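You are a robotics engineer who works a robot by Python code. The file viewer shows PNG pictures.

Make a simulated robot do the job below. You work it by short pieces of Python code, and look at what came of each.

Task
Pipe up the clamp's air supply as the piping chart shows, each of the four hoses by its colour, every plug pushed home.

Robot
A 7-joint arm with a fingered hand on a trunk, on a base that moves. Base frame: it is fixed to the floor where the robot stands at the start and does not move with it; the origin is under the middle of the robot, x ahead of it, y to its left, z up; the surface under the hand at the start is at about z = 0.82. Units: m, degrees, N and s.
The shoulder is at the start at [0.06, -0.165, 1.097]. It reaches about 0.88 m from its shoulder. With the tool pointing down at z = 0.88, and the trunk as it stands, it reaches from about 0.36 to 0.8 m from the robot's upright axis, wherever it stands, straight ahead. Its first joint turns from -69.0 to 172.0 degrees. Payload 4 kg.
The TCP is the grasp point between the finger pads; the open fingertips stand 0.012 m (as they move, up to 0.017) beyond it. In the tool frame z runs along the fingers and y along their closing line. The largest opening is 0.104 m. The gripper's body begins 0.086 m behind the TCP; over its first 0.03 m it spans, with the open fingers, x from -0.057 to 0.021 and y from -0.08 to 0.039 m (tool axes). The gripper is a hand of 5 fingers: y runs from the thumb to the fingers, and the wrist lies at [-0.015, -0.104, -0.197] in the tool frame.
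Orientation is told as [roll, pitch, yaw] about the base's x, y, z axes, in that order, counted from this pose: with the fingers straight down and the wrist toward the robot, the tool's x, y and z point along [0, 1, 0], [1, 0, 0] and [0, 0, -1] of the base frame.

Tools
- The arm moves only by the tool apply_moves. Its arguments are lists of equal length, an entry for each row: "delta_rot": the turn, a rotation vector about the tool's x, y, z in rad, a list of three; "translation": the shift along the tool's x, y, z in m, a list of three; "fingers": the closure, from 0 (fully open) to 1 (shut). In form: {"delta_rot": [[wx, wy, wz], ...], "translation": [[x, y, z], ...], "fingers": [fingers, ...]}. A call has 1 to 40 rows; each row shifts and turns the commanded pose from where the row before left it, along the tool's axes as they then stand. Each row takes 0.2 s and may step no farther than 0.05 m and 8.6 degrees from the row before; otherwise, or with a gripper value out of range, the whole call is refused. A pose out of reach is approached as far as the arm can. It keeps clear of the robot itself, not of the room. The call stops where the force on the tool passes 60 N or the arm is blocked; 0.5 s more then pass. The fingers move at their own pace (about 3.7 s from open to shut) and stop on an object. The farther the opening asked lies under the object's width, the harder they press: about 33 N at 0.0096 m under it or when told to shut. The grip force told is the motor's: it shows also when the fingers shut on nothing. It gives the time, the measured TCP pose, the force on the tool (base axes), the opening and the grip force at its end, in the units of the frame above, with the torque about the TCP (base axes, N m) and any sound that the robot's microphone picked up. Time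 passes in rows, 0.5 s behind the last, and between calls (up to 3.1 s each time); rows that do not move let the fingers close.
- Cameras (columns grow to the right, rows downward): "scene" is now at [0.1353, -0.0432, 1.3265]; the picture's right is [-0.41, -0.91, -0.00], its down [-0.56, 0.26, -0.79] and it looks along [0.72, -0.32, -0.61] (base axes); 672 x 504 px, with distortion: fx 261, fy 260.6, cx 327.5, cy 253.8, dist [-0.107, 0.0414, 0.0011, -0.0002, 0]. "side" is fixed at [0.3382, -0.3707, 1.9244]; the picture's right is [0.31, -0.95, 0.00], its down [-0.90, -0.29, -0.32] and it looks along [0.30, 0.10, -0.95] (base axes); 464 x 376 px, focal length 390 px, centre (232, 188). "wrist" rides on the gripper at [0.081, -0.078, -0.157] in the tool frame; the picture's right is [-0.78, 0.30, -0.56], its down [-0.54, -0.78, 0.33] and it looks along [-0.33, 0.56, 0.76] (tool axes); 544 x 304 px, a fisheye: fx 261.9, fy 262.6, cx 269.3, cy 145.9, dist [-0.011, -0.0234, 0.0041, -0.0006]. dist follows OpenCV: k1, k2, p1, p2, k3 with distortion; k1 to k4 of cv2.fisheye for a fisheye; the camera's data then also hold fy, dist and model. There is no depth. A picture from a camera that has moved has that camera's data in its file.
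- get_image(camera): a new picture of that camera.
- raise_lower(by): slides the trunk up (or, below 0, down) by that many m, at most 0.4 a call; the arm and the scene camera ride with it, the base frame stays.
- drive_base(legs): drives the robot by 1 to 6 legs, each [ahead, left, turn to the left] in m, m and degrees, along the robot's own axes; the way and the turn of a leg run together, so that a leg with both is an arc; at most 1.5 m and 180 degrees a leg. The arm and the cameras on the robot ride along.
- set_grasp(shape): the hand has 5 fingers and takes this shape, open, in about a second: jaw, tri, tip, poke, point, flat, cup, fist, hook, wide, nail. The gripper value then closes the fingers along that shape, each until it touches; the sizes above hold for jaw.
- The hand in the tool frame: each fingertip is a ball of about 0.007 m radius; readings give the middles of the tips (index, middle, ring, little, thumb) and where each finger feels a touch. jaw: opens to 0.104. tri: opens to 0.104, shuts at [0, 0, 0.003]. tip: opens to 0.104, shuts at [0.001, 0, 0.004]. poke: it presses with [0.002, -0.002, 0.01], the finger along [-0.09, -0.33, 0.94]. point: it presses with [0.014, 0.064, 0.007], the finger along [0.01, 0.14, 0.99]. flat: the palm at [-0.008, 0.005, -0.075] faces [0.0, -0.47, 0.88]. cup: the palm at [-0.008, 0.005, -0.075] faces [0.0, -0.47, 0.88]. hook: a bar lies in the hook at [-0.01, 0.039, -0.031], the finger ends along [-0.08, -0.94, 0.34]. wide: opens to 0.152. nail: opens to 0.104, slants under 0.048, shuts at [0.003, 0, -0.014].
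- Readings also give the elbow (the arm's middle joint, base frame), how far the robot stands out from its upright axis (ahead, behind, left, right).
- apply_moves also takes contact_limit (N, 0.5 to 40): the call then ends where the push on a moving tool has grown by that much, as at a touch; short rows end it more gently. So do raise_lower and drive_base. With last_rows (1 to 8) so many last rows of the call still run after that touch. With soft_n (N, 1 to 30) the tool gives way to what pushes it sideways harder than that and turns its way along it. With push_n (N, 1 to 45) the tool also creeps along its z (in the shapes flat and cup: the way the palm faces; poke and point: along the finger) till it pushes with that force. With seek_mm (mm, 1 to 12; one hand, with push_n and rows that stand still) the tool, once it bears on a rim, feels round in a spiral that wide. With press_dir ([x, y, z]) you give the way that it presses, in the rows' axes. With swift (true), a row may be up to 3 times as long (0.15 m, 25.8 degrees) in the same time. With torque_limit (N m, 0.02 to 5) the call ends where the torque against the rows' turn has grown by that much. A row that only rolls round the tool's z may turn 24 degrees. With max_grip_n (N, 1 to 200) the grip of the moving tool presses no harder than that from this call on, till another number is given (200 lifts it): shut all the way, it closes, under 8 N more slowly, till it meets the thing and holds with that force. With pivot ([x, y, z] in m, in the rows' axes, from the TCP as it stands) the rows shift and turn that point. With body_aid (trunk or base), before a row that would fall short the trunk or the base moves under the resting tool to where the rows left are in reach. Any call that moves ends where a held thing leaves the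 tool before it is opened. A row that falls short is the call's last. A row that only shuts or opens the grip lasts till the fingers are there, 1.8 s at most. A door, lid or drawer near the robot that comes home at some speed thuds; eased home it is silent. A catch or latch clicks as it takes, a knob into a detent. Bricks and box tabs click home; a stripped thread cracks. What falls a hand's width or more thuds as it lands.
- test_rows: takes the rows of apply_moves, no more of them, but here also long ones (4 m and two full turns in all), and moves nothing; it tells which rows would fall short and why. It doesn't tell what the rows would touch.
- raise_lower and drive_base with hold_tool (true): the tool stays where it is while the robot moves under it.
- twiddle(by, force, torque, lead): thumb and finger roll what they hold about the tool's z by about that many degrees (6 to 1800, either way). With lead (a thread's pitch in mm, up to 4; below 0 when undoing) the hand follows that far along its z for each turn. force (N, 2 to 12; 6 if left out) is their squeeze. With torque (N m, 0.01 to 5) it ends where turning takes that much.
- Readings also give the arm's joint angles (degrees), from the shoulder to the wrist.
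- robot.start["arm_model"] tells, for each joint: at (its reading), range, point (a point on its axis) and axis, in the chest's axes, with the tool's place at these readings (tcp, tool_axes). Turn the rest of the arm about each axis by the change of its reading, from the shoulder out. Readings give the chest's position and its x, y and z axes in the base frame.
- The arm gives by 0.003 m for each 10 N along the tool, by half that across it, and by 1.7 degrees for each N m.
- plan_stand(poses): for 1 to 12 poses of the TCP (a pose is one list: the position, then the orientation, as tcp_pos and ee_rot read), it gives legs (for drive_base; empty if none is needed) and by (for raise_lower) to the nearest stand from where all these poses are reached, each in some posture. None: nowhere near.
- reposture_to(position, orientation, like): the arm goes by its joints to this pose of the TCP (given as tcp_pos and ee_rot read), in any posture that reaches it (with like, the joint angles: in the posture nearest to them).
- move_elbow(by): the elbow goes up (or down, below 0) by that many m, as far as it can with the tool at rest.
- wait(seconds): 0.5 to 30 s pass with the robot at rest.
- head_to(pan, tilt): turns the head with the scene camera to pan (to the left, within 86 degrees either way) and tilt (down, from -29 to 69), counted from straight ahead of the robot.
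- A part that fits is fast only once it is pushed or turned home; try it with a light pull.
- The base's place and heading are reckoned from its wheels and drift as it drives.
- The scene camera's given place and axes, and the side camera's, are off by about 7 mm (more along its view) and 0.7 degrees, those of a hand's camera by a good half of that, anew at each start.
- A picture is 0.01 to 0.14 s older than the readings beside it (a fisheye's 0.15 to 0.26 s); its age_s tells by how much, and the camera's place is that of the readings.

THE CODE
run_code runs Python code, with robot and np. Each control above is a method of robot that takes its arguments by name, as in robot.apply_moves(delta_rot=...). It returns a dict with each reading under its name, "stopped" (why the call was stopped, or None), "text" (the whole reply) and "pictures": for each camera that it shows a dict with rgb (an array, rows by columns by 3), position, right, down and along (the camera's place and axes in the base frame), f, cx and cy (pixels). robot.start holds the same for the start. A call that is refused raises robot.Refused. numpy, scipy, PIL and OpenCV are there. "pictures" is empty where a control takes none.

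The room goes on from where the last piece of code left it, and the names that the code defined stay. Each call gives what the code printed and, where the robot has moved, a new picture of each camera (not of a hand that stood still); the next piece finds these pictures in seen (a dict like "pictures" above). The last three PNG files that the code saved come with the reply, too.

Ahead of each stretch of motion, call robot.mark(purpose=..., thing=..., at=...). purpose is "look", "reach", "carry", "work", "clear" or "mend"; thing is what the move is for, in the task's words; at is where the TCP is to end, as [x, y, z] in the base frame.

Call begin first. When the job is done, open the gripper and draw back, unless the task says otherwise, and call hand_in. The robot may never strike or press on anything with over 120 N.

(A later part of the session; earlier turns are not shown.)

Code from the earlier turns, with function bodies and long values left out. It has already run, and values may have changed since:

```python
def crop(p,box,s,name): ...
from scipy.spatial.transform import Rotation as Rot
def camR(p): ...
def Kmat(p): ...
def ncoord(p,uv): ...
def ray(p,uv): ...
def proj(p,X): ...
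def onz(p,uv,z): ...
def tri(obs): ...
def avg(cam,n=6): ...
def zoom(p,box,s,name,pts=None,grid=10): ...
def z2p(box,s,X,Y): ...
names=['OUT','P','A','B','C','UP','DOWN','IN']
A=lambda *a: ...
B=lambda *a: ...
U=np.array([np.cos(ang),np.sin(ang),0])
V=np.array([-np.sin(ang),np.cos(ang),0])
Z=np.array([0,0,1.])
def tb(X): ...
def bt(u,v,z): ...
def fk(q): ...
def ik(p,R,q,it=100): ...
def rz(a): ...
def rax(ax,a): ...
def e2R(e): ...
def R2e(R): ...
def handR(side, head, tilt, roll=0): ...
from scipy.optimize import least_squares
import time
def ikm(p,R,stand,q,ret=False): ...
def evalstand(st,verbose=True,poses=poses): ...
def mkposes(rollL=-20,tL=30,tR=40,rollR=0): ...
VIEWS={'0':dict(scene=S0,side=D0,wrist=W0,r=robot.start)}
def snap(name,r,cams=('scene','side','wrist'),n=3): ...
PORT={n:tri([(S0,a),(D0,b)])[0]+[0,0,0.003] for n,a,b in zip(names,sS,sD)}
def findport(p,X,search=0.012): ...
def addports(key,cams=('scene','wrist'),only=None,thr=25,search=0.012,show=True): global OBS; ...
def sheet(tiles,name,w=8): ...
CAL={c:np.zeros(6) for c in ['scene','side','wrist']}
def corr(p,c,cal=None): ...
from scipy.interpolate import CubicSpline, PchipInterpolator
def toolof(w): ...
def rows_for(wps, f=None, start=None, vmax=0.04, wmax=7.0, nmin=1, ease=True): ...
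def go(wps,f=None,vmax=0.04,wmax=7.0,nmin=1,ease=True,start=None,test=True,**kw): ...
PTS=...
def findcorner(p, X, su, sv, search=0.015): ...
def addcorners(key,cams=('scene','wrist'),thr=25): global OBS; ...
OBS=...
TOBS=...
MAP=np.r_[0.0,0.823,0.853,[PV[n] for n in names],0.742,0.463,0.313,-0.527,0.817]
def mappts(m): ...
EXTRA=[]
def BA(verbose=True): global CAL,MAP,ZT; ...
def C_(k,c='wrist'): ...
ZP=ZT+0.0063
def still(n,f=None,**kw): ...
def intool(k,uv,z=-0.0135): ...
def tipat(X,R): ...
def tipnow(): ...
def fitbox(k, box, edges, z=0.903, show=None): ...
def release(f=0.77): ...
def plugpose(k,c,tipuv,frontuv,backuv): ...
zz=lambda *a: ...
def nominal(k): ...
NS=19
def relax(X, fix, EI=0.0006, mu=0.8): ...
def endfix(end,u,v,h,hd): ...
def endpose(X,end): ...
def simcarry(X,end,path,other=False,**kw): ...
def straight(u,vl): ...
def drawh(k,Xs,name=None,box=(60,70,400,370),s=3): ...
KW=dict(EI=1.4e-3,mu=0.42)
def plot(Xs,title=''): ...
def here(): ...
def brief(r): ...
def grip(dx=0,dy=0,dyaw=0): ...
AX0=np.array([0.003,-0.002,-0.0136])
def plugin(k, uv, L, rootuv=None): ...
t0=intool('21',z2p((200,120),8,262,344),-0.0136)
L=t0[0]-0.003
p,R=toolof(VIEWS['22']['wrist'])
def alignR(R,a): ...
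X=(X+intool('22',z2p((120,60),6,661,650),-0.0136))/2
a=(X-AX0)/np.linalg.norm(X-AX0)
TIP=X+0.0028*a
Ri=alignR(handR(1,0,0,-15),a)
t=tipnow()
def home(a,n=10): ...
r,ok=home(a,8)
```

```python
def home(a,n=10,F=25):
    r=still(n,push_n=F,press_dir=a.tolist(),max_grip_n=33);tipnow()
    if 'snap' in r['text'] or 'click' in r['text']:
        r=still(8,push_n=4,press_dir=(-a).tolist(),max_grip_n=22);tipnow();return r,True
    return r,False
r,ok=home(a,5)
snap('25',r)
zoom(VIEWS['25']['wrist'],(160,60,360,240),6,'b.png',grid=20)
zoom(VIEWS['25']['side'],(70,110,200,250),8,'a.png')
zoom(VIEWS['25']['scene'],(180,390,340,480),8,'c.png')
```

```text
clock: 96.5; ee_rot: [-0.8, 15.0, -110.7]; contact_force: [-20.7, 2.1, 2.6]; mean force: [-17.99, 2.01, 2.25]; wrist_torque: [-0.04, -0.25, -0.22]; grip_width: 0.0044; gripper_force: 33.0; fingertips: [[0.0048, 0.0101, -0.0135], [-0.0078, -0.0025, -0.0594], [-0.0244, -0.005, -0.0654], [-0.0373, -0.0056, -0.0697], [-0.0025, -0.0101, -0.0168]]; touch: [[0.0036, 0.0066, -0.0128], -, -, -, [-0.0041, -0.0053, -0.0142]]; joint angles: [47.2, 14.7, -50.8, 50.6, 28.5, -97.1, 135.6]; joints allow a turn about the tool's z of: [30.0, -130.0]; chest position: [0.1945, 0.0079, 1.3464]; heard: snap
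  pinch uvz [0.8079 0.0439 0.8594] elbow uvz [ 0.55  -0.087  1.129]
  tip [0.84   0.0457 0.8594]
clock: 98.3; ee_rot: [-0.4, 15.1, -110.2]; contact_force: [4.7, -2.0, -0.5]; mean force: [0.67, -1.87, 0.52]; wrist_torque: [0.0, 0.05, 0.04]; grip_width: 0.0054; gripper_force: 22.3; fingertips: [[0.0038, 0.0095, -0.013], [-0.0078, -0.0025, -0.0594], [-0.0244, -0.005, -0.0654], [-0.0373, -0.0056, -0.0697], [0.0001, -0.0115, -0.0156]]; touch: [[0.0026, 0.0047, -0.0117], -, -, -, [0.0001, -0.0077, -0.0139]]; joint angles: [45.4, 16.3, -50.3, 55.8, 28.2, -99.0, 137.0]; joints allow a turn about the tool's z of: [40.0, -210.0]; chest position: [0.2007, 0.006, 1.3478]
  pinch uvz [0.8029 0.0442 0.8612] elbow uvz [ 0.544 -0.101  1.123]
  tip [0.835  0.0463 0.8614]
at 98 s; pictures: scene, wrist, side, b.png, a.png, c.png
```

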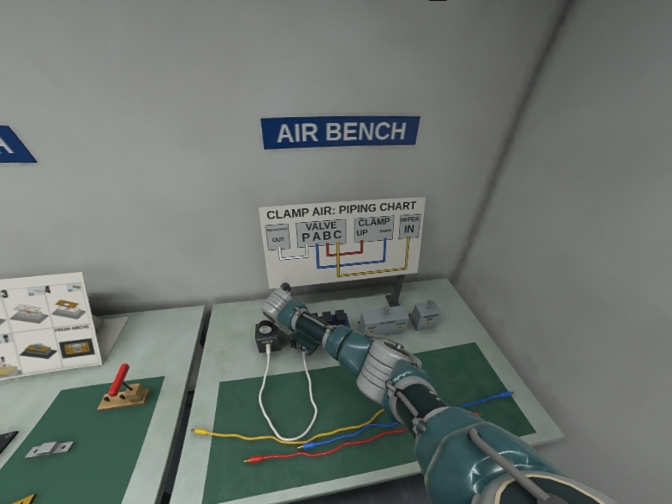

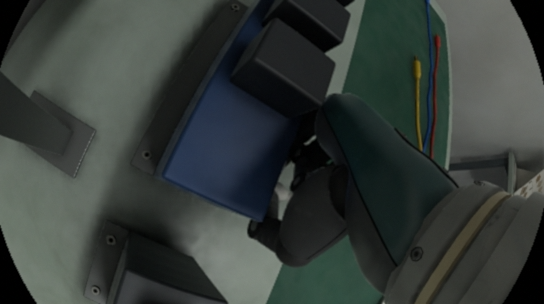

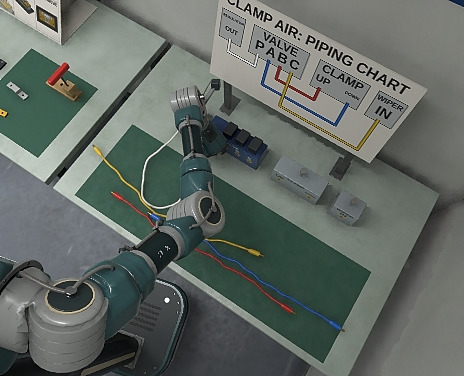

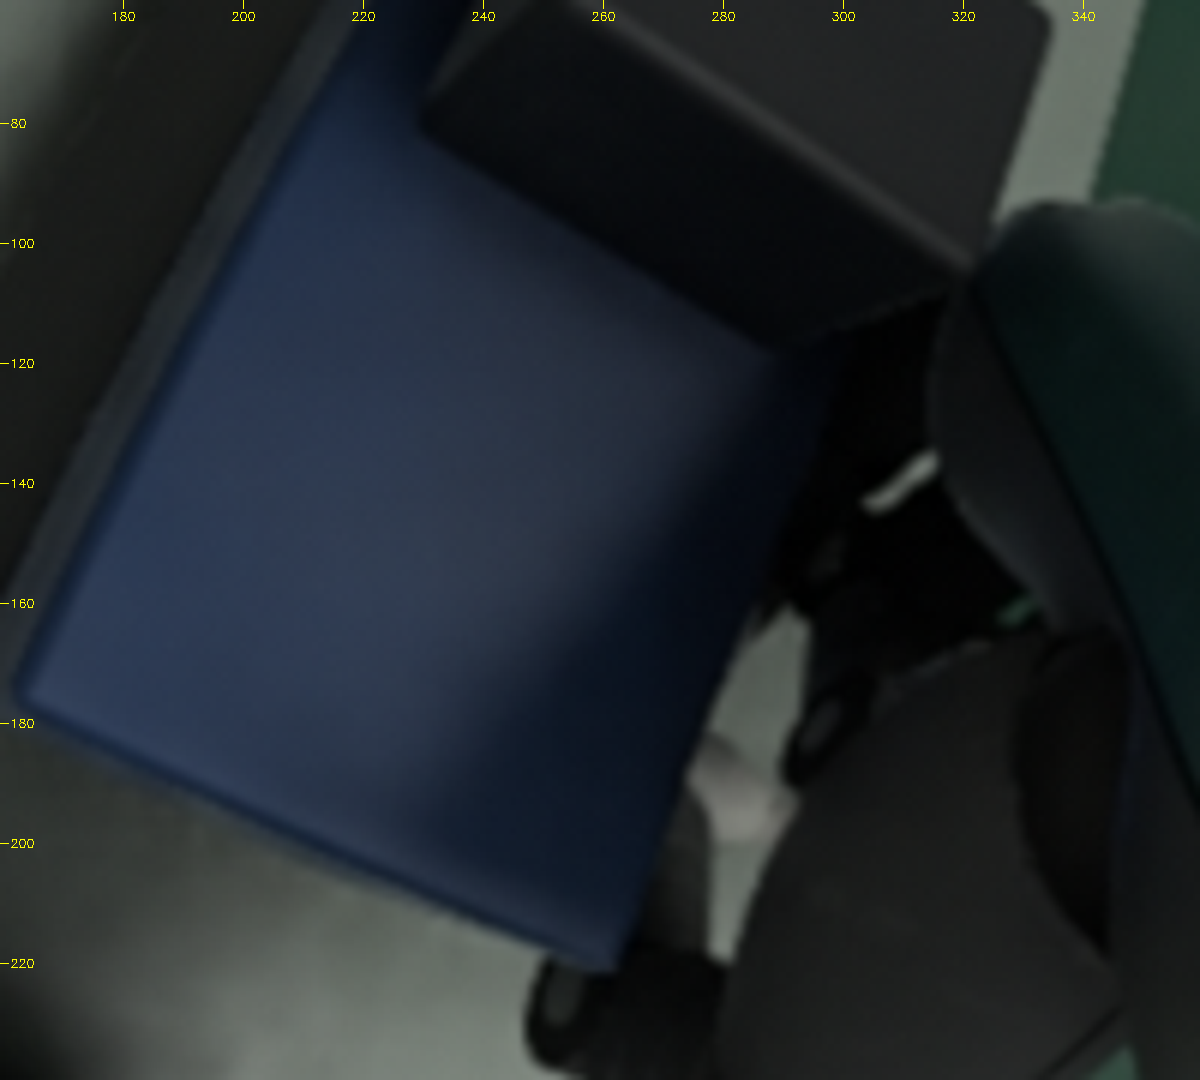

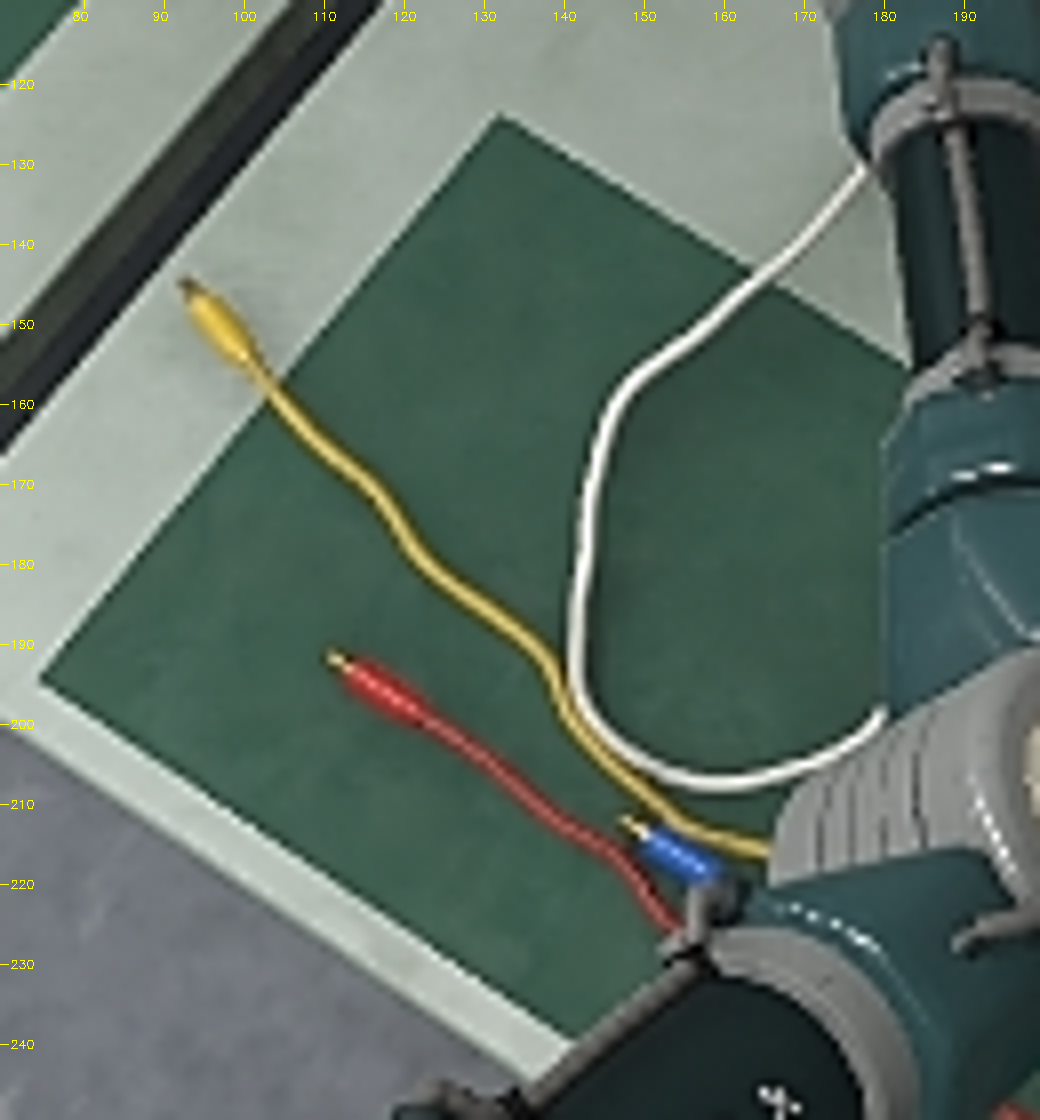

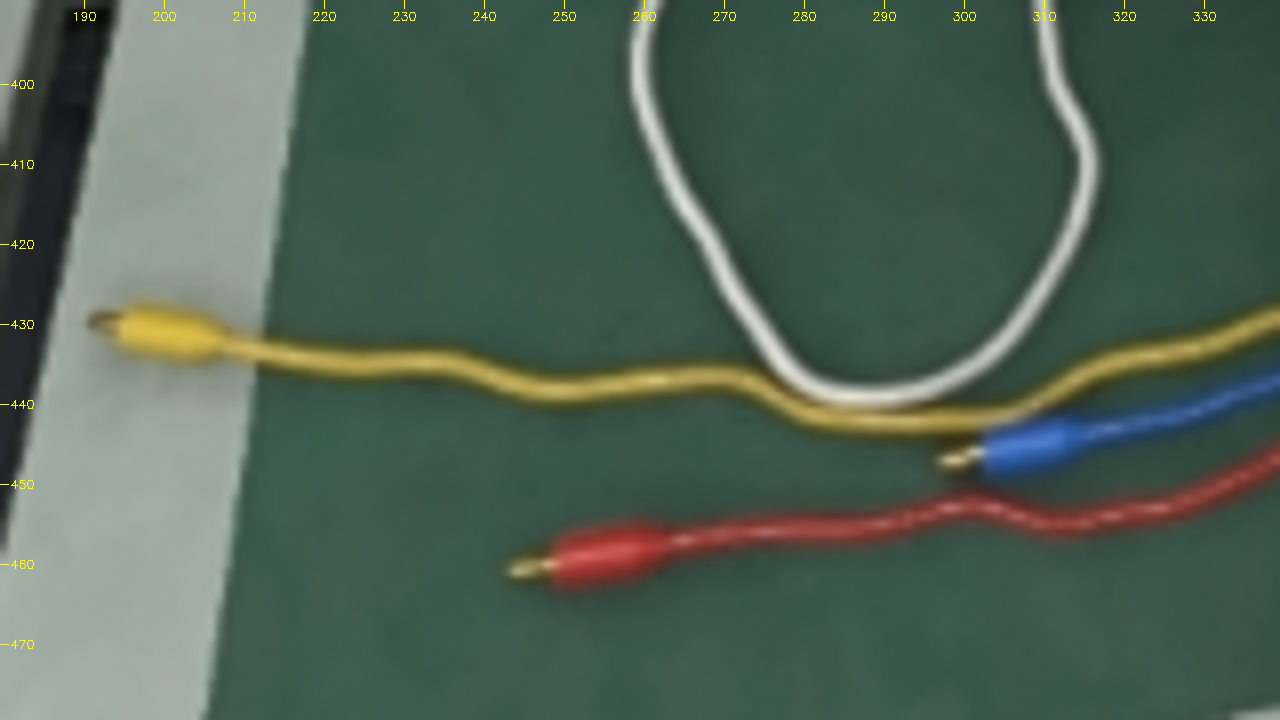

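```python
def BA(verbose=False):
    global MAP,CAL,ZT
    keys=sorted({(k,c) for k,c,n,uv in OBS if c!='side'})
    def res(x,rep=False):
        m=x[:16];cal={'scene':x[16:22],'side':x[22:28],'wrist':x[28:34]};od=x[34:37];d=mappts(m);out=[];cache={}
        off=dict(zip(keys,x[37:].reshape(-1,3)))
        def cam(k,c):
            if (k,c) not in cache:cache[k,c]=corr(VIEWS[k][c],c,cal)
            return cache[k,c]
        for k,c,n,uv in OBS:
            X=d[n]+off.get((k,c),0)
            if k=='0' and c!='side':X=rz(np.degrees(od[2]))@X+[od[0],od[1],0]
            e=proj(cam(k,c),X)[0]-uv;out+=list(e/(0.3 if c!='wrist' else 0.4))
            if rep and np.abs(e).max()>0.8:print(k,c,n,e.round(2))
        for k,c,t,uv,s in TOBS:
            p,R=toolof(VIEWS[k]['wrist']);e=proj(cam(k,c),p+R@t)[0]-uv;out+=list(e/s)
        for c,s in [('scene',1),('side',1.3),('wrist',0.6)]:out+=list(cal[c]/(s*np.array([.005,.005,.008,.008,.008,.008])))
        out+=list(od/[.005,.005,.006])+list(x[37:]/0.0008)
        for i,val,s in EXTRA:out.append((m[i]-val)/s)
        return np.array(out)
    x0=np.r_[MAP,CAL['scene'],CAL['side'],CAL['wrist'],0,0,0,np.zeros(3*len(keys))]
    s=least_squares(res,x0,loss='soft_l1',f_scale=2,x_scale=0.01);x=s.x;res(x,True)
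    MAP=x[:16];CAL.update(scene=x[16:22],side=x[22:28],wrist=x[28:34]);d=mappts(MAP);ZT=MAP[15]
    for n in names:PORT[n]=d[n]
    for n in PTS:PTS[n]=d[n]
    print({n:tb(PORT[n]) for n in names},ZT,'\n',CAL,'rms',np.sqrt(np.mean(s.fun**2)))
BA()
z1=lambda *a:z2p((70,110),8,*a);z2=lambda *a:z2p((180,390),8,*a)
f1=plugpose('25','side',z1(180,280),z1(198,300),z1(252,362));f2=plugpose('25','scene',z2(87,320),z2(121,326),z2(225,343))
def pregrasp(fs,z=0.8345):
    fr=np.mean([f[0] for f in fs],0);h=np.mean([f[2] for f in fs]);d=rz(h)@U;R=handR(1,h,0,0);g=fr-0.0178*d+0.0012*R[:,1];g[2]=z;return g,R
g,Rg=pregrasp([f1,f2])
release()
robot.mark(purpose='reach',thing='yellow hose, left plug',at=[g[0],g[1],0.813])
r=go([(bt(0.75,0.06,0.925),handR(1,10,0,-10)),(g+0.045*Z-0.02*V+0.01*U,handR(1,68,0,0)),(g,Rg)],wmax=7)
snap('26',r)
zoom(VIEWS['26']['wrist'],(200,120,340,260),8,'a.png',nominal('26'))
zoom(VIEWS['26']['side'],(150,80,280,180),9,'b.png')
```

```text
3 wrist C [-0.99  0.63]
{'OUT': array([0.8187, 0.1535, 0.8601]), 'P': array([0.8187, 0.0467, 0.8601]), 'A': array([0.8187, 0.0048, 0.8601]), 'B': array([ 0.8187, -0.037 ,  0.8601]), 'C': array([ 0.8187, -0.079 ,  0.8601]), 'UP': array([ 0.8187, -0.1806,  0.8601]), 'DOWN': array([ 0.8187, -0.2804,  0.8601]), 'IN': array([ 0.8186, -0.3849,  0.8601])} 0.8201753174026776 
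 {'scene': array([ 0.0003, -0.0033, -0.0011,  0.0041,  0.0057, -0.0097]), 'side': array([-0.004 , -0.0045,  0.003 , -0.0054,  0.0068, -0.0061]), 'wrist': array([ 0.0053,  0.0025, -0.0005, -0.0006, -0.0002, -0.0023])} rms 0.41352714062875656
front [0.6113 0.3473 0.8265] head 75.5 stem 0.0114 body 0.0346
front [0.6111 0.3469 0.8265] head 74.3 stem 0.0118 body 0.0357
clock: 101.1; ee_rot: [-0.4, 15.1, -110.2]; contact_force: [1.5, 0.0, -0.7]; wrist_torque: [0.0, 0.03, -0.02]; grip_width: 0.0246; gripper_force: 0.2; fingertips: [[0.0033, 0.02, -0.0128], [-0.0089, -0.0038, -0.0473], [-0.0256, -0.0069, -0.0554], [-0.0358, -0.0074, -0.0625], [0.0024, -0.0192, -0.0146]]; joint angles: [43.8, 19.0, -49.3, 63.8, 28.7, -103.8, 138.7]; joints allow a turn about the tool's z of: [60.0, -130.0]; chest position: [0.1996, 0.0061, 1.3469]
  pinch uvz [0.7898 0.0403 0.8811] elbow uvz [ 0.54  -0.116  1.12 ]
12 rows
clock: 104.2; ee_rot: [0.2, 0.1, -29.9]; contact_force: [0.0, 0.3, -0.5]; wrist_torque: [-0.01, 0.0, 0.04]; grip_width: 0.0245; gripper_force: 0.1; fingertips: [[0.0033, 0.02, -0.0128], [-0.0089, -0.0038, -0.0473], [-0.0256, -0.0069, -0.0554], [-0.0358, -0.0074, -0.0625], [0.0024, -0.0192, -0.0146]]; joint angles: [45.0, -6.3, -92.0, 65.9, 12.0, -89.5, 113.0]; joints allow a turn about the tool's z of: [30.0, -100.0]; chest position: [0.1995, 0.0083, 1.3452]
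  pinch uvz [0.6063 0.3292 0.8349] elbow uvz [0.501 0.03  1.108]
  err mm [-1.4 -0.4  0.4] deg [ 0.15 -0.12  0.03]
at 104 s; pictures: scene, wrist, side, a.png, b.png
```

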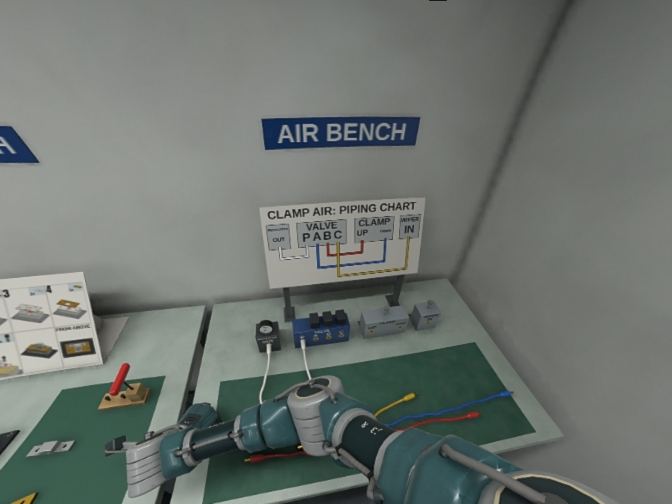

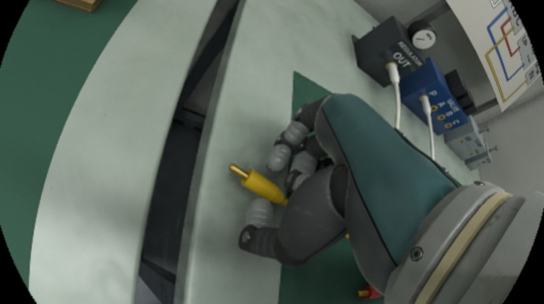

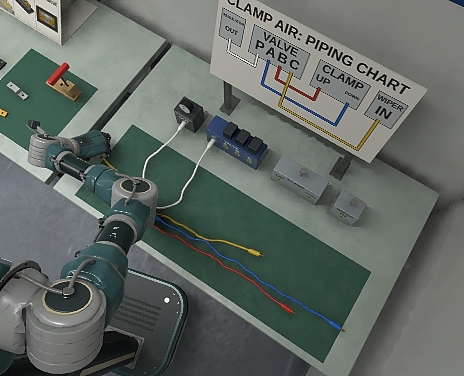

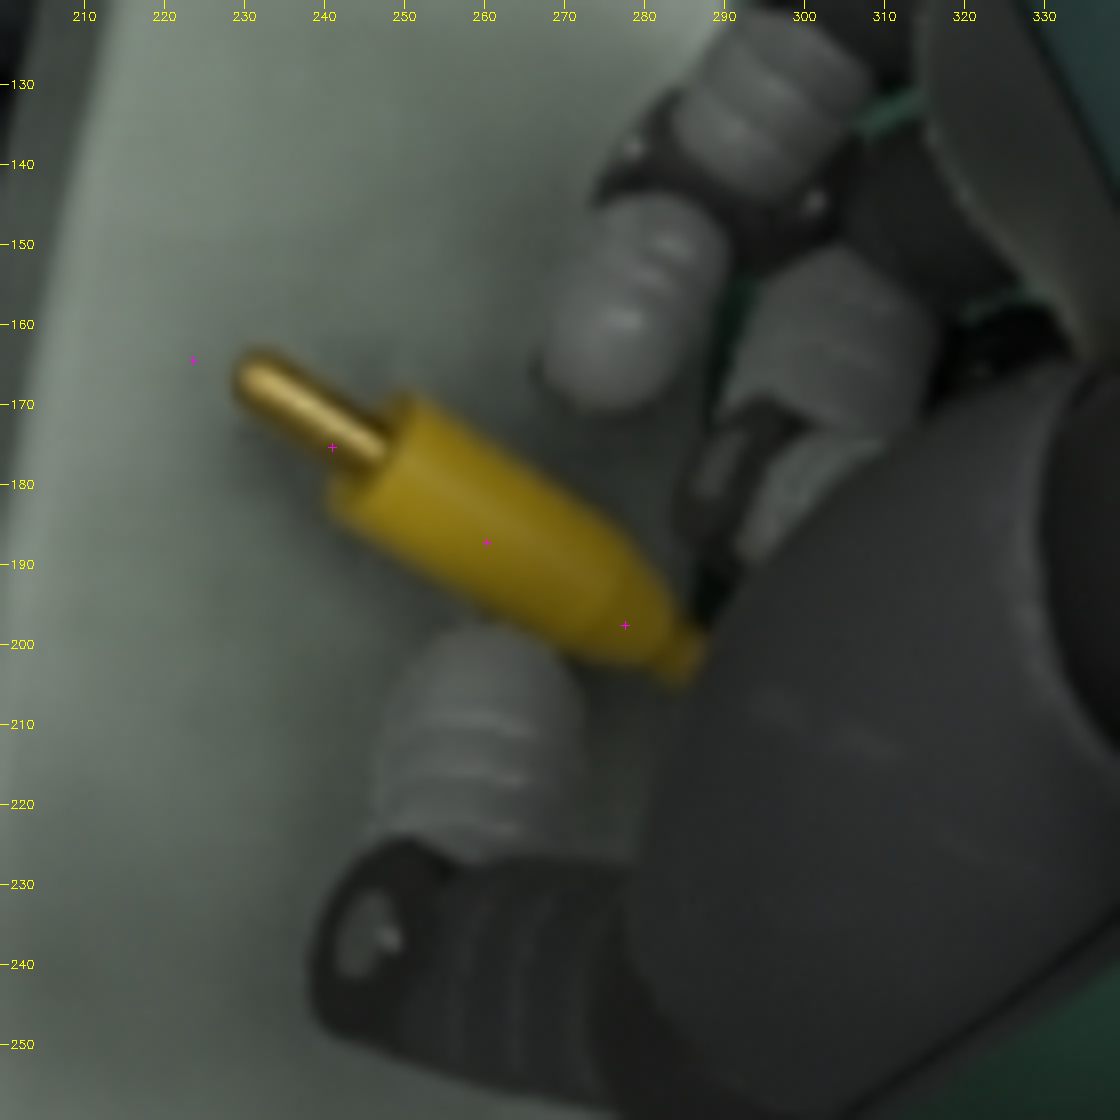

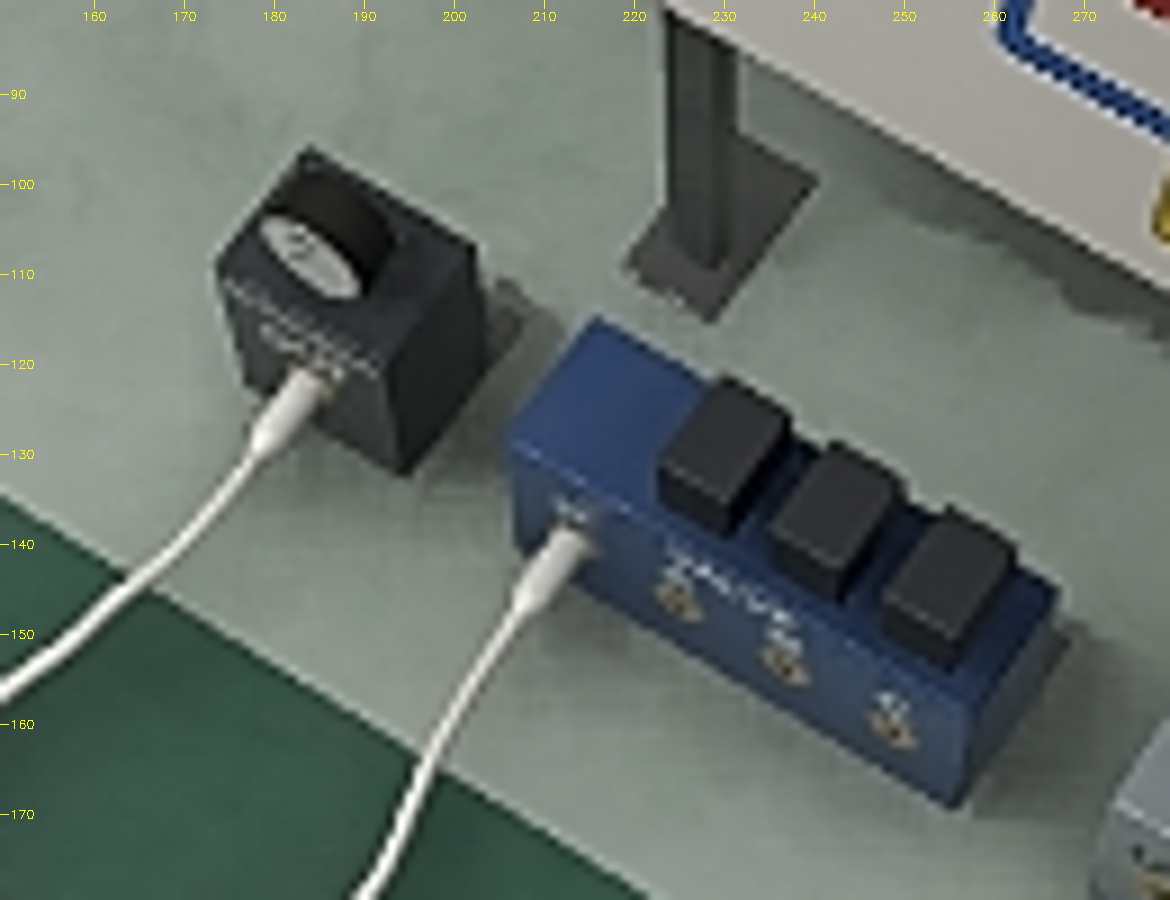

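```python
zw=lambda *a:z2p((200,120),8,*a)
def offs(k,tipc,root,back):
    p,R=toolof(VIEWS[k]['wrist']);a=np.array([R.T@(onz(C_(k),zw(*uv),ZP)-p) for uv in (tipc,root,back)]);print(a)
    s,b=np.polyfit(a[:,0],a[:,1],1);o=((a[0,0]-0.0117+a[1,0])/2-0.021,b+s*0.003+0.001,-np.degrees(np.arctan(s)));print(o);return o
o=offs('26',(262,377),(374,452),(657,640))
def shape(k,c,uvs):
    P_=np.array([tb(onz(C_(k,c),uv,ZT+0.004)) for uv in uvs]);s=np.r_[0,np.cumsum(np.linalg.norm(np.diff(P_,axis=0),axis=1))];print('len',s[-1])
    X=PchipInterpolator(s,P_)(np.linspace(0,s[-1],NS+1));X[:,2]=-1e-4;return relax(X,{})
Y1=shape('25','side',[(94.5,147),(115,172),(140,197),(162,214),(208,238),(235,245),(259,254)])
print(endpose(Y1,'R'))
def simtrack(X,end,path,other=False):
    mn=1;Xs=[]
    cur=endpose(X,end)
    for w in path:
        w=np.array(w,float)
        for t in (0.5,1):
            X=simcarry(X,end,[cur+(w-cur)*t],other,**KW);mn=min(mn,X[:,0].min())
        cur=w;Xs.append(X)
    return Xs,mn
end=[(.765,-.079,.036,0),(.803,-.079,.036,0)]
PS=[[(.607,.32,.04,78),(.62,.15,.05,80),(.66,0,.05,65),(.71,-.065,.04,30)],
    [(.607,.32,.04,78),(.66,.15,.06,65),(.72,0,.05,35)],
    [(.607,.32,.04,78),(.60,.15,.04,95),(.62,0.02,.04,100),(.70,-.06,.04,50)],
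    [(.607,.32,.04,78),(.68,.2,.06,100),(.70,0.03,.06,100),(.74,-.06,.04,50)],
    [(.607,.32,.04,78),(.64,.15,.05,75),(.70,0.02,.05,50),(.74,-.05,.04,20)]]
R_=[simtrack(Y1,'L',p_+end) for p_ in PS]
for x,mn in R_:print(endpose(x[-1],'R'),mn)
sheet([plot([x[-1] for x,m in R_]),plot([x[-3] for x,m in R_])],'a.png',1)
def onx(k,uv,x):
    p,R=toolof(VIEWS[k]['wrist']);o,d=ray(C_(k),uv);o=R.T@(o-p);d=R.T@d;return o+d*(x-o[0])/d[0]
print('thumb IP pin',onx('11',zw(408,862),0.003+0.009),'index DIP',onx('11',zw(600,225),0.006+0.007),'PIP',onx('11',zw(740,15),0.009+0.008))
```

```text
[[ 0.0284  0.0012 -0.0053]
 [ 0.0163  0.0008 -0.0053]
 [-0.0167 -0.0006 -0.0054]]
(np.float64(-0.0044789632181239485), np.float64(0.001191039792436029), np.float64(-2.3276052778333396))
len 0.6082178182510348
[  0.6059  -0.2297  -0.0002 -76.1304]
[  0.6107  -0.377   -0.0002 -40.3879] 0.446046667288866
[  0.6164  -0.3154  -0.0002 -34.1148] 0.47006651223555485
[  0.6188  -0.4098  -0.0002 -42.6504] 0.4536855228285402
[  0.5812  -0.3318  -0.0002 -43.7045] 0.4587589152795269
[  0.6182  -0.3328  -0.0002 -34.6162] 0.4662965670130014
thumb IP pin [ 0.012  -0.0386 -0.0305] index DIP [ 0.013   0.0199 -0.0257] PIP [ 0.017   0.0305 -0.0454]
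at 104 s; pictures: a.png
```

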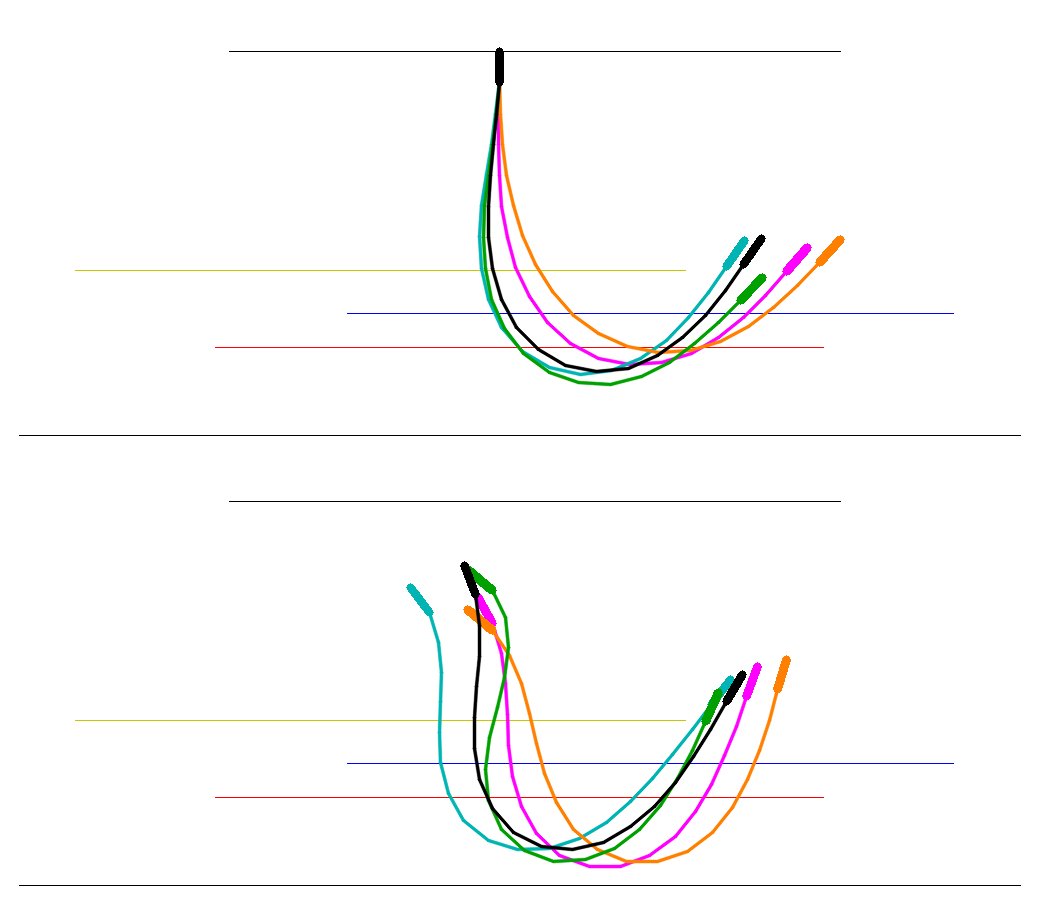

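```python
def simtrack(X,end,path,other=False,kw=None):
    kw=kw or KW;cur=endpose(X,end);Xs=[];allX=[];o={}
    if other:o={i:X[i] for i in ((NS,NS-1) if end=='L' else (0,1))}
    for w in path:
        w=np.array(w,float);n=int(max(np.linalg.norm(w[:3]-cur[:3])/0.015,abs(w[3]-cur[3])/8))+1
        for t in np.linspace(0,1,n+1)[1:]:X=relax(X,{**o,**endfix(end,*(cur+(w-cur)*t))},**kw);allX.append(X)
        cur=w;Xs.append(X)
    return Xs,np.array(allX)
rng=np.random.default_rng(0)
def mk(x):return [(.607,.325,.03,78),(x[0],.2,x[1],x[2]),(x[3],.06,x[4],x[5]),(x[6],x[7],x[8],x[9])]+end
def cost(x,kw=None):
    Xs,Al=simtrack(Y1,'L',mk(x),kw=kw);P_=Al[3:].reshape(-1,3);low=P_[P_[:,2]<0.012]
    pa=np.array(mk(x));ln=np.linalg.norm(np.diff(pa[:,:3],axis=0),axis=1).sum()+np.abs(np.diff(pa[:,3])).sum()*0.002
    return max(0,0.55-low[:,0].min())*10+max(0,-0.55-P_[:,1].min())*10+max(0,Al[:,4:,0].max()-0.79)*10+0.4*ln
lo=np.array([.5,.04,50,.5,.04,30,.55,-.16,.036,0]);hi=np.array([.74,.2,135,.76,.2,135,.77,0,.2,120])
mu_=(lo+hi)/2;sg=(hi-lo)/3;t=time.time()
for it in range(6):
    xs=np.clip(mu_+sg*rng.standard_normal((50,10)),lo,hi);c=np.array([cost(x) for x in xs]);i=np.argsort(c)[:8];mu_=xs[i].mean(0);sg=xs[i].std(0)*1.2+1e-3;print(c[i[0]],xs[i[0]],time.time()-t)
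Xs,Al=simtrack(Y1,'L',mk(xs[i[0]]));Xs2,Al2=simtrack(Y1,'L',mk(mu_));print(mu_)
sheet([plot(Xs),plot(Xs2)],'a.png',1)
```

```text
0.6634085976432338 [  0.5851   0.0576 135.       0.587    0.1375  73.45     0.77    -0.0096   0.1526   0.    ] 9.737140655517578
0.42963116592803813 [  0.5      0.0881 123.8812   0.6165   0.0591  97.7791   0.736   -0.0529   0.0565  20.4494] 17.511066436767578
0.45655331374143693 [  0.5      0.096  135.       0.6194   0.0574  66.3012   0.7244   0.       0.1163  17.2137] 24.4563090801239
0.4558823483446363 [  0.5045   0.0706 128.9373   0.5997   0.1104  98.8594   0.77     0.       0.0517  40.0612] 30.824756622314453
0.4434646423662693 [  0.5      0.0639 123.8162   0.5723   0.1121  92.6094   0.7237  -0.0574   0.0739  90.4695] 37.16304159164429
0.4353683588662568 [  0.5025   0.0923 125.9656   0.56     0.0753  95.9924   0.698   -0.0429   0.0581  24.6935] 42.74051642417908
[  0.5022   0.101  123.8119   0.5831   0.081   91.9726   0.7157  -0.0279   0.08    49.1286]
at 104 s; pictures: a.png
```

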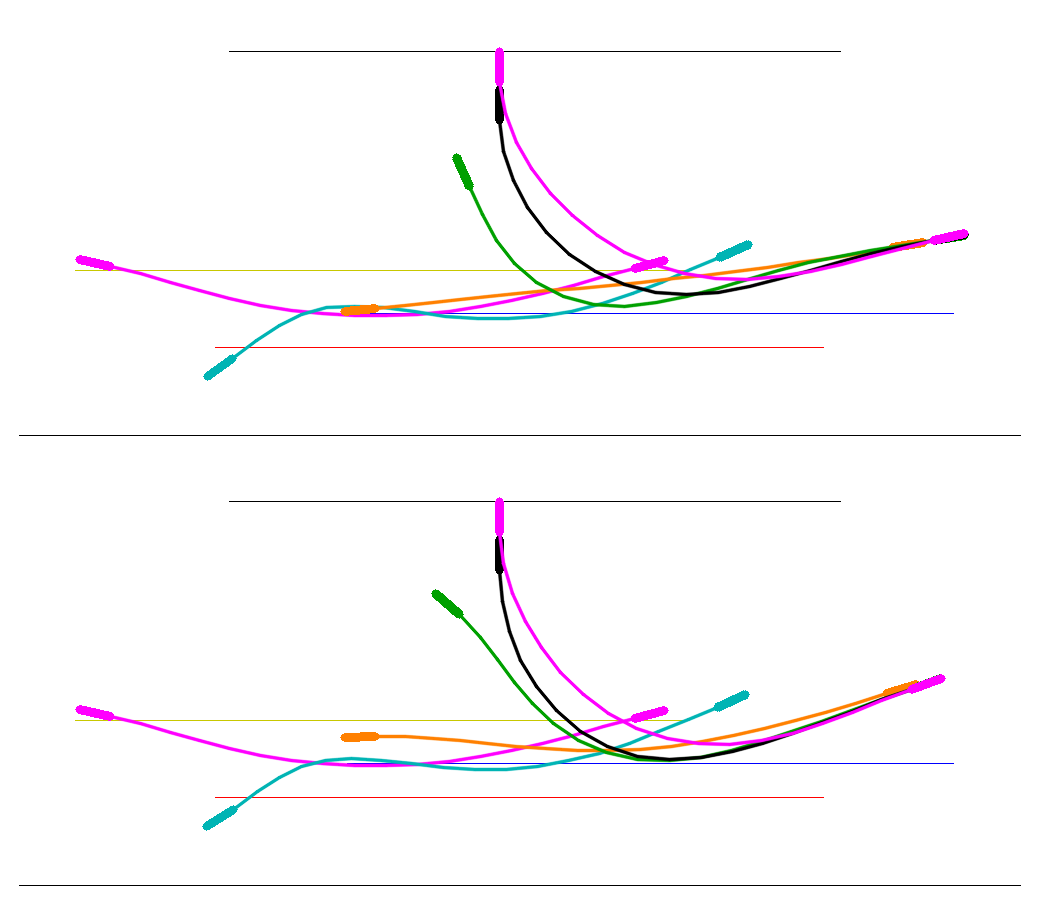

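```python
PS=[[(.607,.325,.03,78),(.52,.28,.05,108),(.55,.13,.06,100),(.72,.03,.06,45)],
    [(.607,.325,.03,78),(.53,.28,.05,105),(.57,.14,.06,95),(.74,.03,.06,40)],
    [(.607,.325,.03,78),(.54,.28,.05,102),(.57,.12,.06,95),(.74,.02,.06,35)]]
ims=[]
for p_ in PS:
    R_=[simtrack(Y1,'L',p_+end,kw=kw) for kw in [KW,dict(EI=1e-3,mu=.45),dict(EI=2e-3,mu=.4)]]
    for Xs,Al in R_:P_=Al.reshape(-1,3);print(endpose(Xs[-1],'R'),P_[P_[:,2]<0.012][:,0].min())
    ims.append(plot([x[-1] for x,_ in R_]))
    rows=rows_for([(bt(u,v,ZP+h),handR(1,hd,0,0 if hd>50 else -10)) for u,v,h,hd in p_+end]);print(len(rows['fingers']),robot.test_rows(**rows)['text'][:300])
sheet(ims,'a.png',1)
```

```text
[  0.6401  -0.4575  -0.0002 -65.1695] 0.5482804736040156
[  0.6565  -0.4039  -0.0002 -47.9113] 0.5199033770828048
[  0.6257  -0.4933  -0.0002 -69.6786] 0.5516416047369647
27 every row is in reach
fingertips at the last pose, as now bent (base frame): [[0.752, -0.3, 0.859], [0.745, -0.28, 0.897], [0.73, -0.274, 0.906], [0.719, -0.272, 0.912], [0.761, -0.262, 0.868]]
[  0.6408  -0.4217  -0.0002 -57.1579] 0.5336807261075602
[  0.6522  -0.3648  -0.0002 -43.2404] 0.5021032927961523
[  0.6204  -0.4711  -0.0002 -64.8455] 0.5454962341493115
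24 every row is in reach
fingertips at the last pose, as now bent (base frame): [[0.752, -0.3, 0.859], [0.745, -0.28, 0.896], [0.729, -0.274, 0.906], [0.719, -0.272, 0.912], [0.761, -0.262, 0.868]]
[  0.6458  -0.4263  -0.0002 -55.4819] 0.5327638559992839
[  0.6555  -0.3592  -0.0002 -36.8566] 0.4884840687274167
[  0.6209  -0.4787  -0.0002 -66.7041] 0.550008337316902
25 every row is in reach
fingertips at the last pose, as now bent (base frame): [[0.752, -0.3, 0.859], [0.745, -0.279, 0.897], [0.73, -0.274, 0.906], [0.719, -0.271, 0.912], [0.761, -0.262, 0.868]]
at 104 s; pictures: scene, wrist, side, a.png
```

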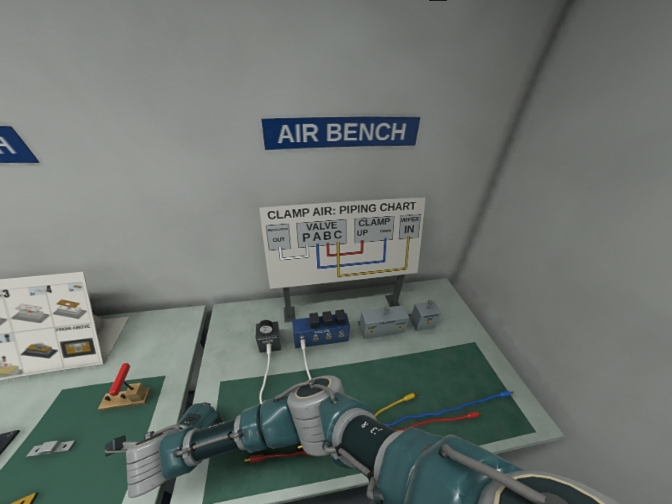

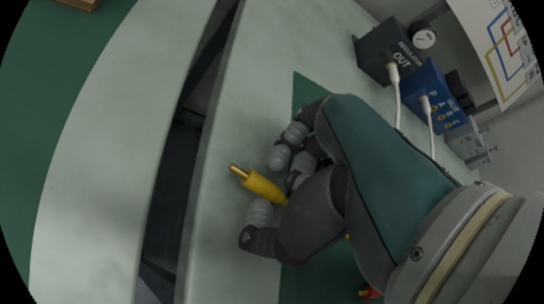

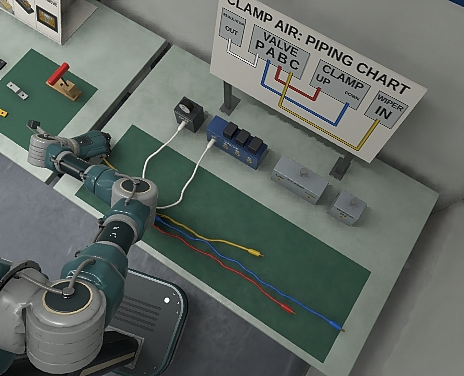

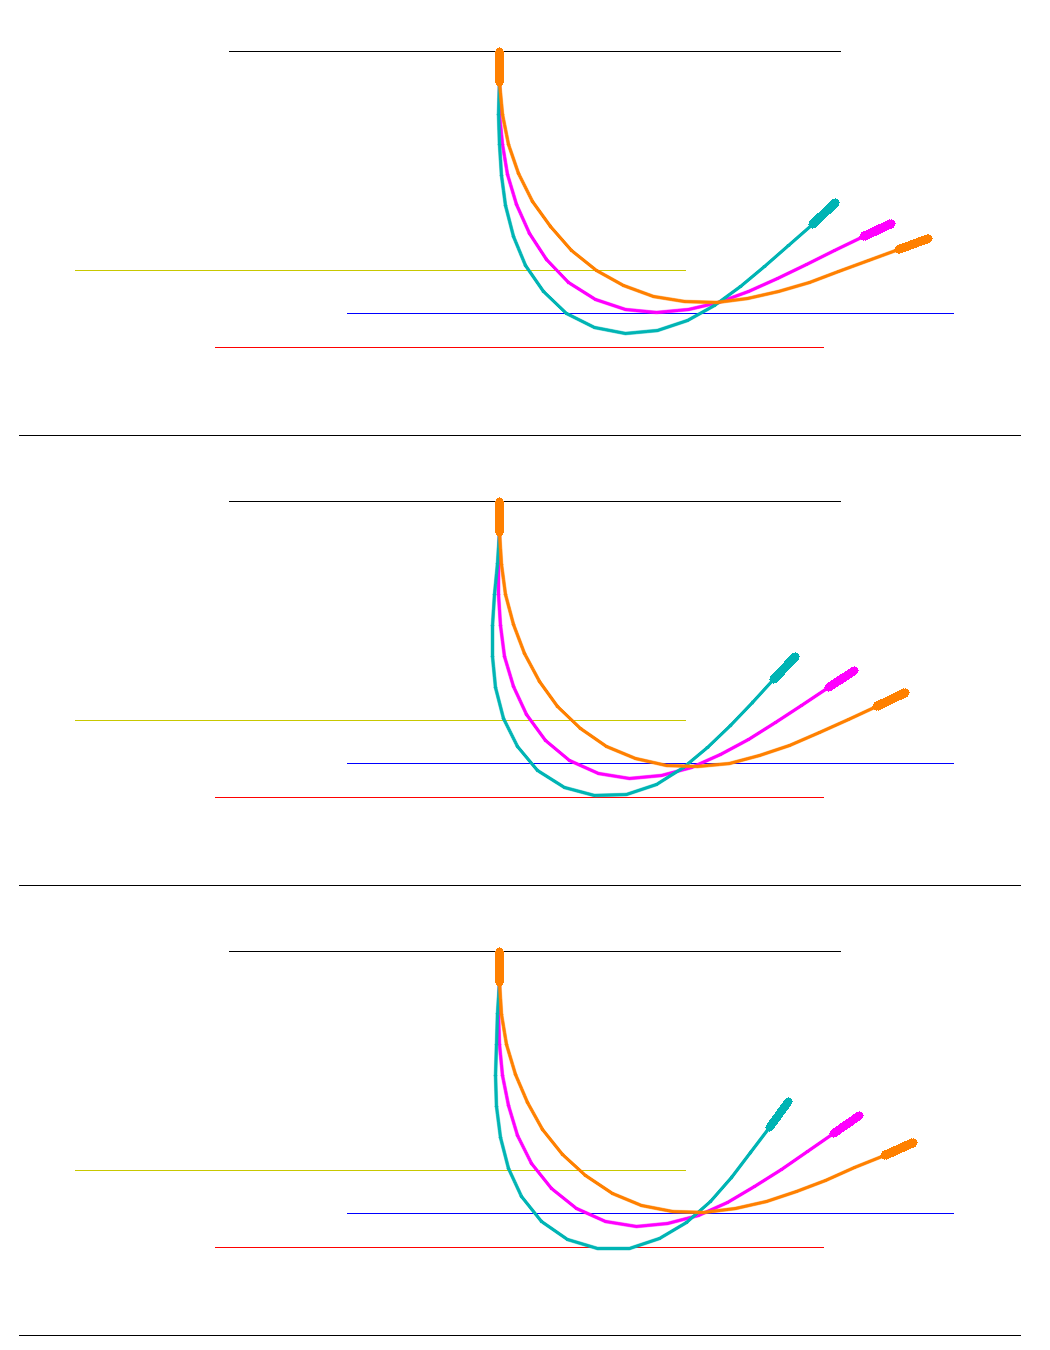

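```python
r=grip(*o)
snap('27',r,cams=('wrist',))
zoom(VIEWS['27']['wrist'],(200,120,340,260),8,'a.png')
def W(u,v,h,hd,roll=0):return (bt(u,v,ZP+h),handR(1,hd,0,roll))
def liftcarry(wps,grip_n=10,vmax=0.028,wmax=6):
    p,R=here();rows=rows_for(wps,1.0,(p-0.016*R[:,2],R),vmax,wmax)
    for k_,z_ in (('delta_rot',[0,0,0]),('translation',[0,0,-0.008]),('fingers',1.0)):rows[k_]=[z_,z_]+rows[k_]
    t=robot.test_rows(**rows)['text']
    if not t.startswith('every row'):print(t);raise Exception('reach')
    r=robot.apply_moves(**rows,max_grip_n=grip_n);print(len(rows['fingers']),'rows');brief(r);return r
if 0.006<r['grip_width']<0.013:
    robot.mark(purpose='carry',thing='yellow hose, left plug',at=bt(0.765,-0.076,0.846).tolist())
    r=liftcarry([W(.52,.28,.055,108),W(.55,.13,.06,100)],8)
    snap('28',r)
    zoom(VIEWS['28']['wrist'],(200,120,340,260),8,'b.png')
    zoom(VIEWS['28']['side'],(80,100,380,350),4,'c.png',grid=20)
```

```text
clock: 104.9; ee_rot: [0.2, -0.1, -32.4]; contact_force: [0.4, -0.3, -0.1]; wrist_torque: [-0.01, 0.01, -0.01]; grip_width: 0.0245; gripper_force: 0.1; fingertips: [[0.0033, 0.02, -0.0128], [-0.0089, -0.0038, -0.0473], [-0.0256, -0.0069, -0.0554], [-0.0358, -0.0074, -0.0625], [0.0024, -0.0192, -0.0146]]; joint angles: [44.1, -6.8, -91.7, 64.2, 11.5, -89.9, 114.8]; joints allow a turn about the tool's z of: [30.0, -110.0]; chest position: [0.1994, 0.0083, 1.3452]
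  pinch uvz [0.6065 0.3256 0.8275] elbow uvz [0.497 0.032 1.107]
clock: 105.8; ee_rot: [0.3, -0.3, -32.5]; contact_force: [0.1, -1.0, 2.8]; mean force: [0.29, -0.15, 1.32]; wrist_torque: [0.07, -0.03, -0.01]; grip_width: 0.0245; gripper_force: 0.0; fingertips: [[0.0017, 0.0191, -0.0147], [-0.0089, -0.0038, -0.0473], [-0.0256, -0.0069, -0.0554], [-0.0358, -0.0074, -0.0625], [0.0024, -0.0192, -0.0146]]; touch: [[0.006, 0.0151, -0.007], -, -, -, -]; joint angles: [44.0, -7.0, -91.7, 63.6, 11.2, -89.5, 114.8]; joints allow a turn about the tool's z of: [30.0, -110.0]; chest position: [0.199, 0.0082, 1.3453]
  pinch uvz [0.6073 0.3249 0.8262] elbow uvz [0.498 0.033 1.105]
clock: 107.9; ee_rot: [0.3, -0.2, -32.4]; contact_force: [0.4, 0.2, 2.4]; mean force: [0.7, -0.18, 1.97]; wrist_torque: [0.02, -0.02, 0.03]; grip_width: 0.0098; gripper_force: 5.1; fingertips: [[0.0034, 0.0108, -0.0147], [-0.0091, -0.0027, -0.056], [-0.025, -0.0072, -0.0627], [-0.0357, -0.0071, -0.0676], [0.0031, -0.0134, -0.0164]]; touch: [[0.0041, 0.0094, -0.012], -, -, -, [0.0027, -0.007, -0.015]]; joint angles: [44.0, -7.0, -91.7, 63.6, 11.3, -89.5, 114.8]; joints allow a turn about the tool's z of: [30.0, -110.0]; chest position: [0.1992, 0.0085, 1.3452]
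  pinch uvz [0.607  0.3253 0.8259] elbow uvz [0.495 0.035 1.107]
16 rows
clock: 111.6; ee_rot: [0.0, 0.3, -4.8]; contact_force: [0.0, -1.3, -0.4]; wrist_torque: [-0.03, 0.03, 0.01]; grip_width: 0.0077; gripper_force: 8.2; fingertips: [[0.0033, 0.01, -0.0139], [-0.0095, -0.0017, -0.0587], [-0.0252, -0.0051, -0.0661], [-0.0368, -0.0057, -0.07], [0.0023, -0.0133, -0.0155]]; touch: [[0.0035, 0.006, -0.0131], -, -, -, [0.0016, -0.0067, -0.0141]]; joint angles: [49.6, 34.6, -105.2, 119.5, 4.6, -85.9, 105.6]; joints allow a turn about the tool's z of: [70.0, -90.0]; chest position: [0.1982, 0.0072, 1.3458]
  pinch uvz [0.5502 0.1277 0.8841] elbow uvz [ 0.544 -0.202  1.152]
at 113 s; pictures: scene, wrist, side, a.png, b.png, c.png
```

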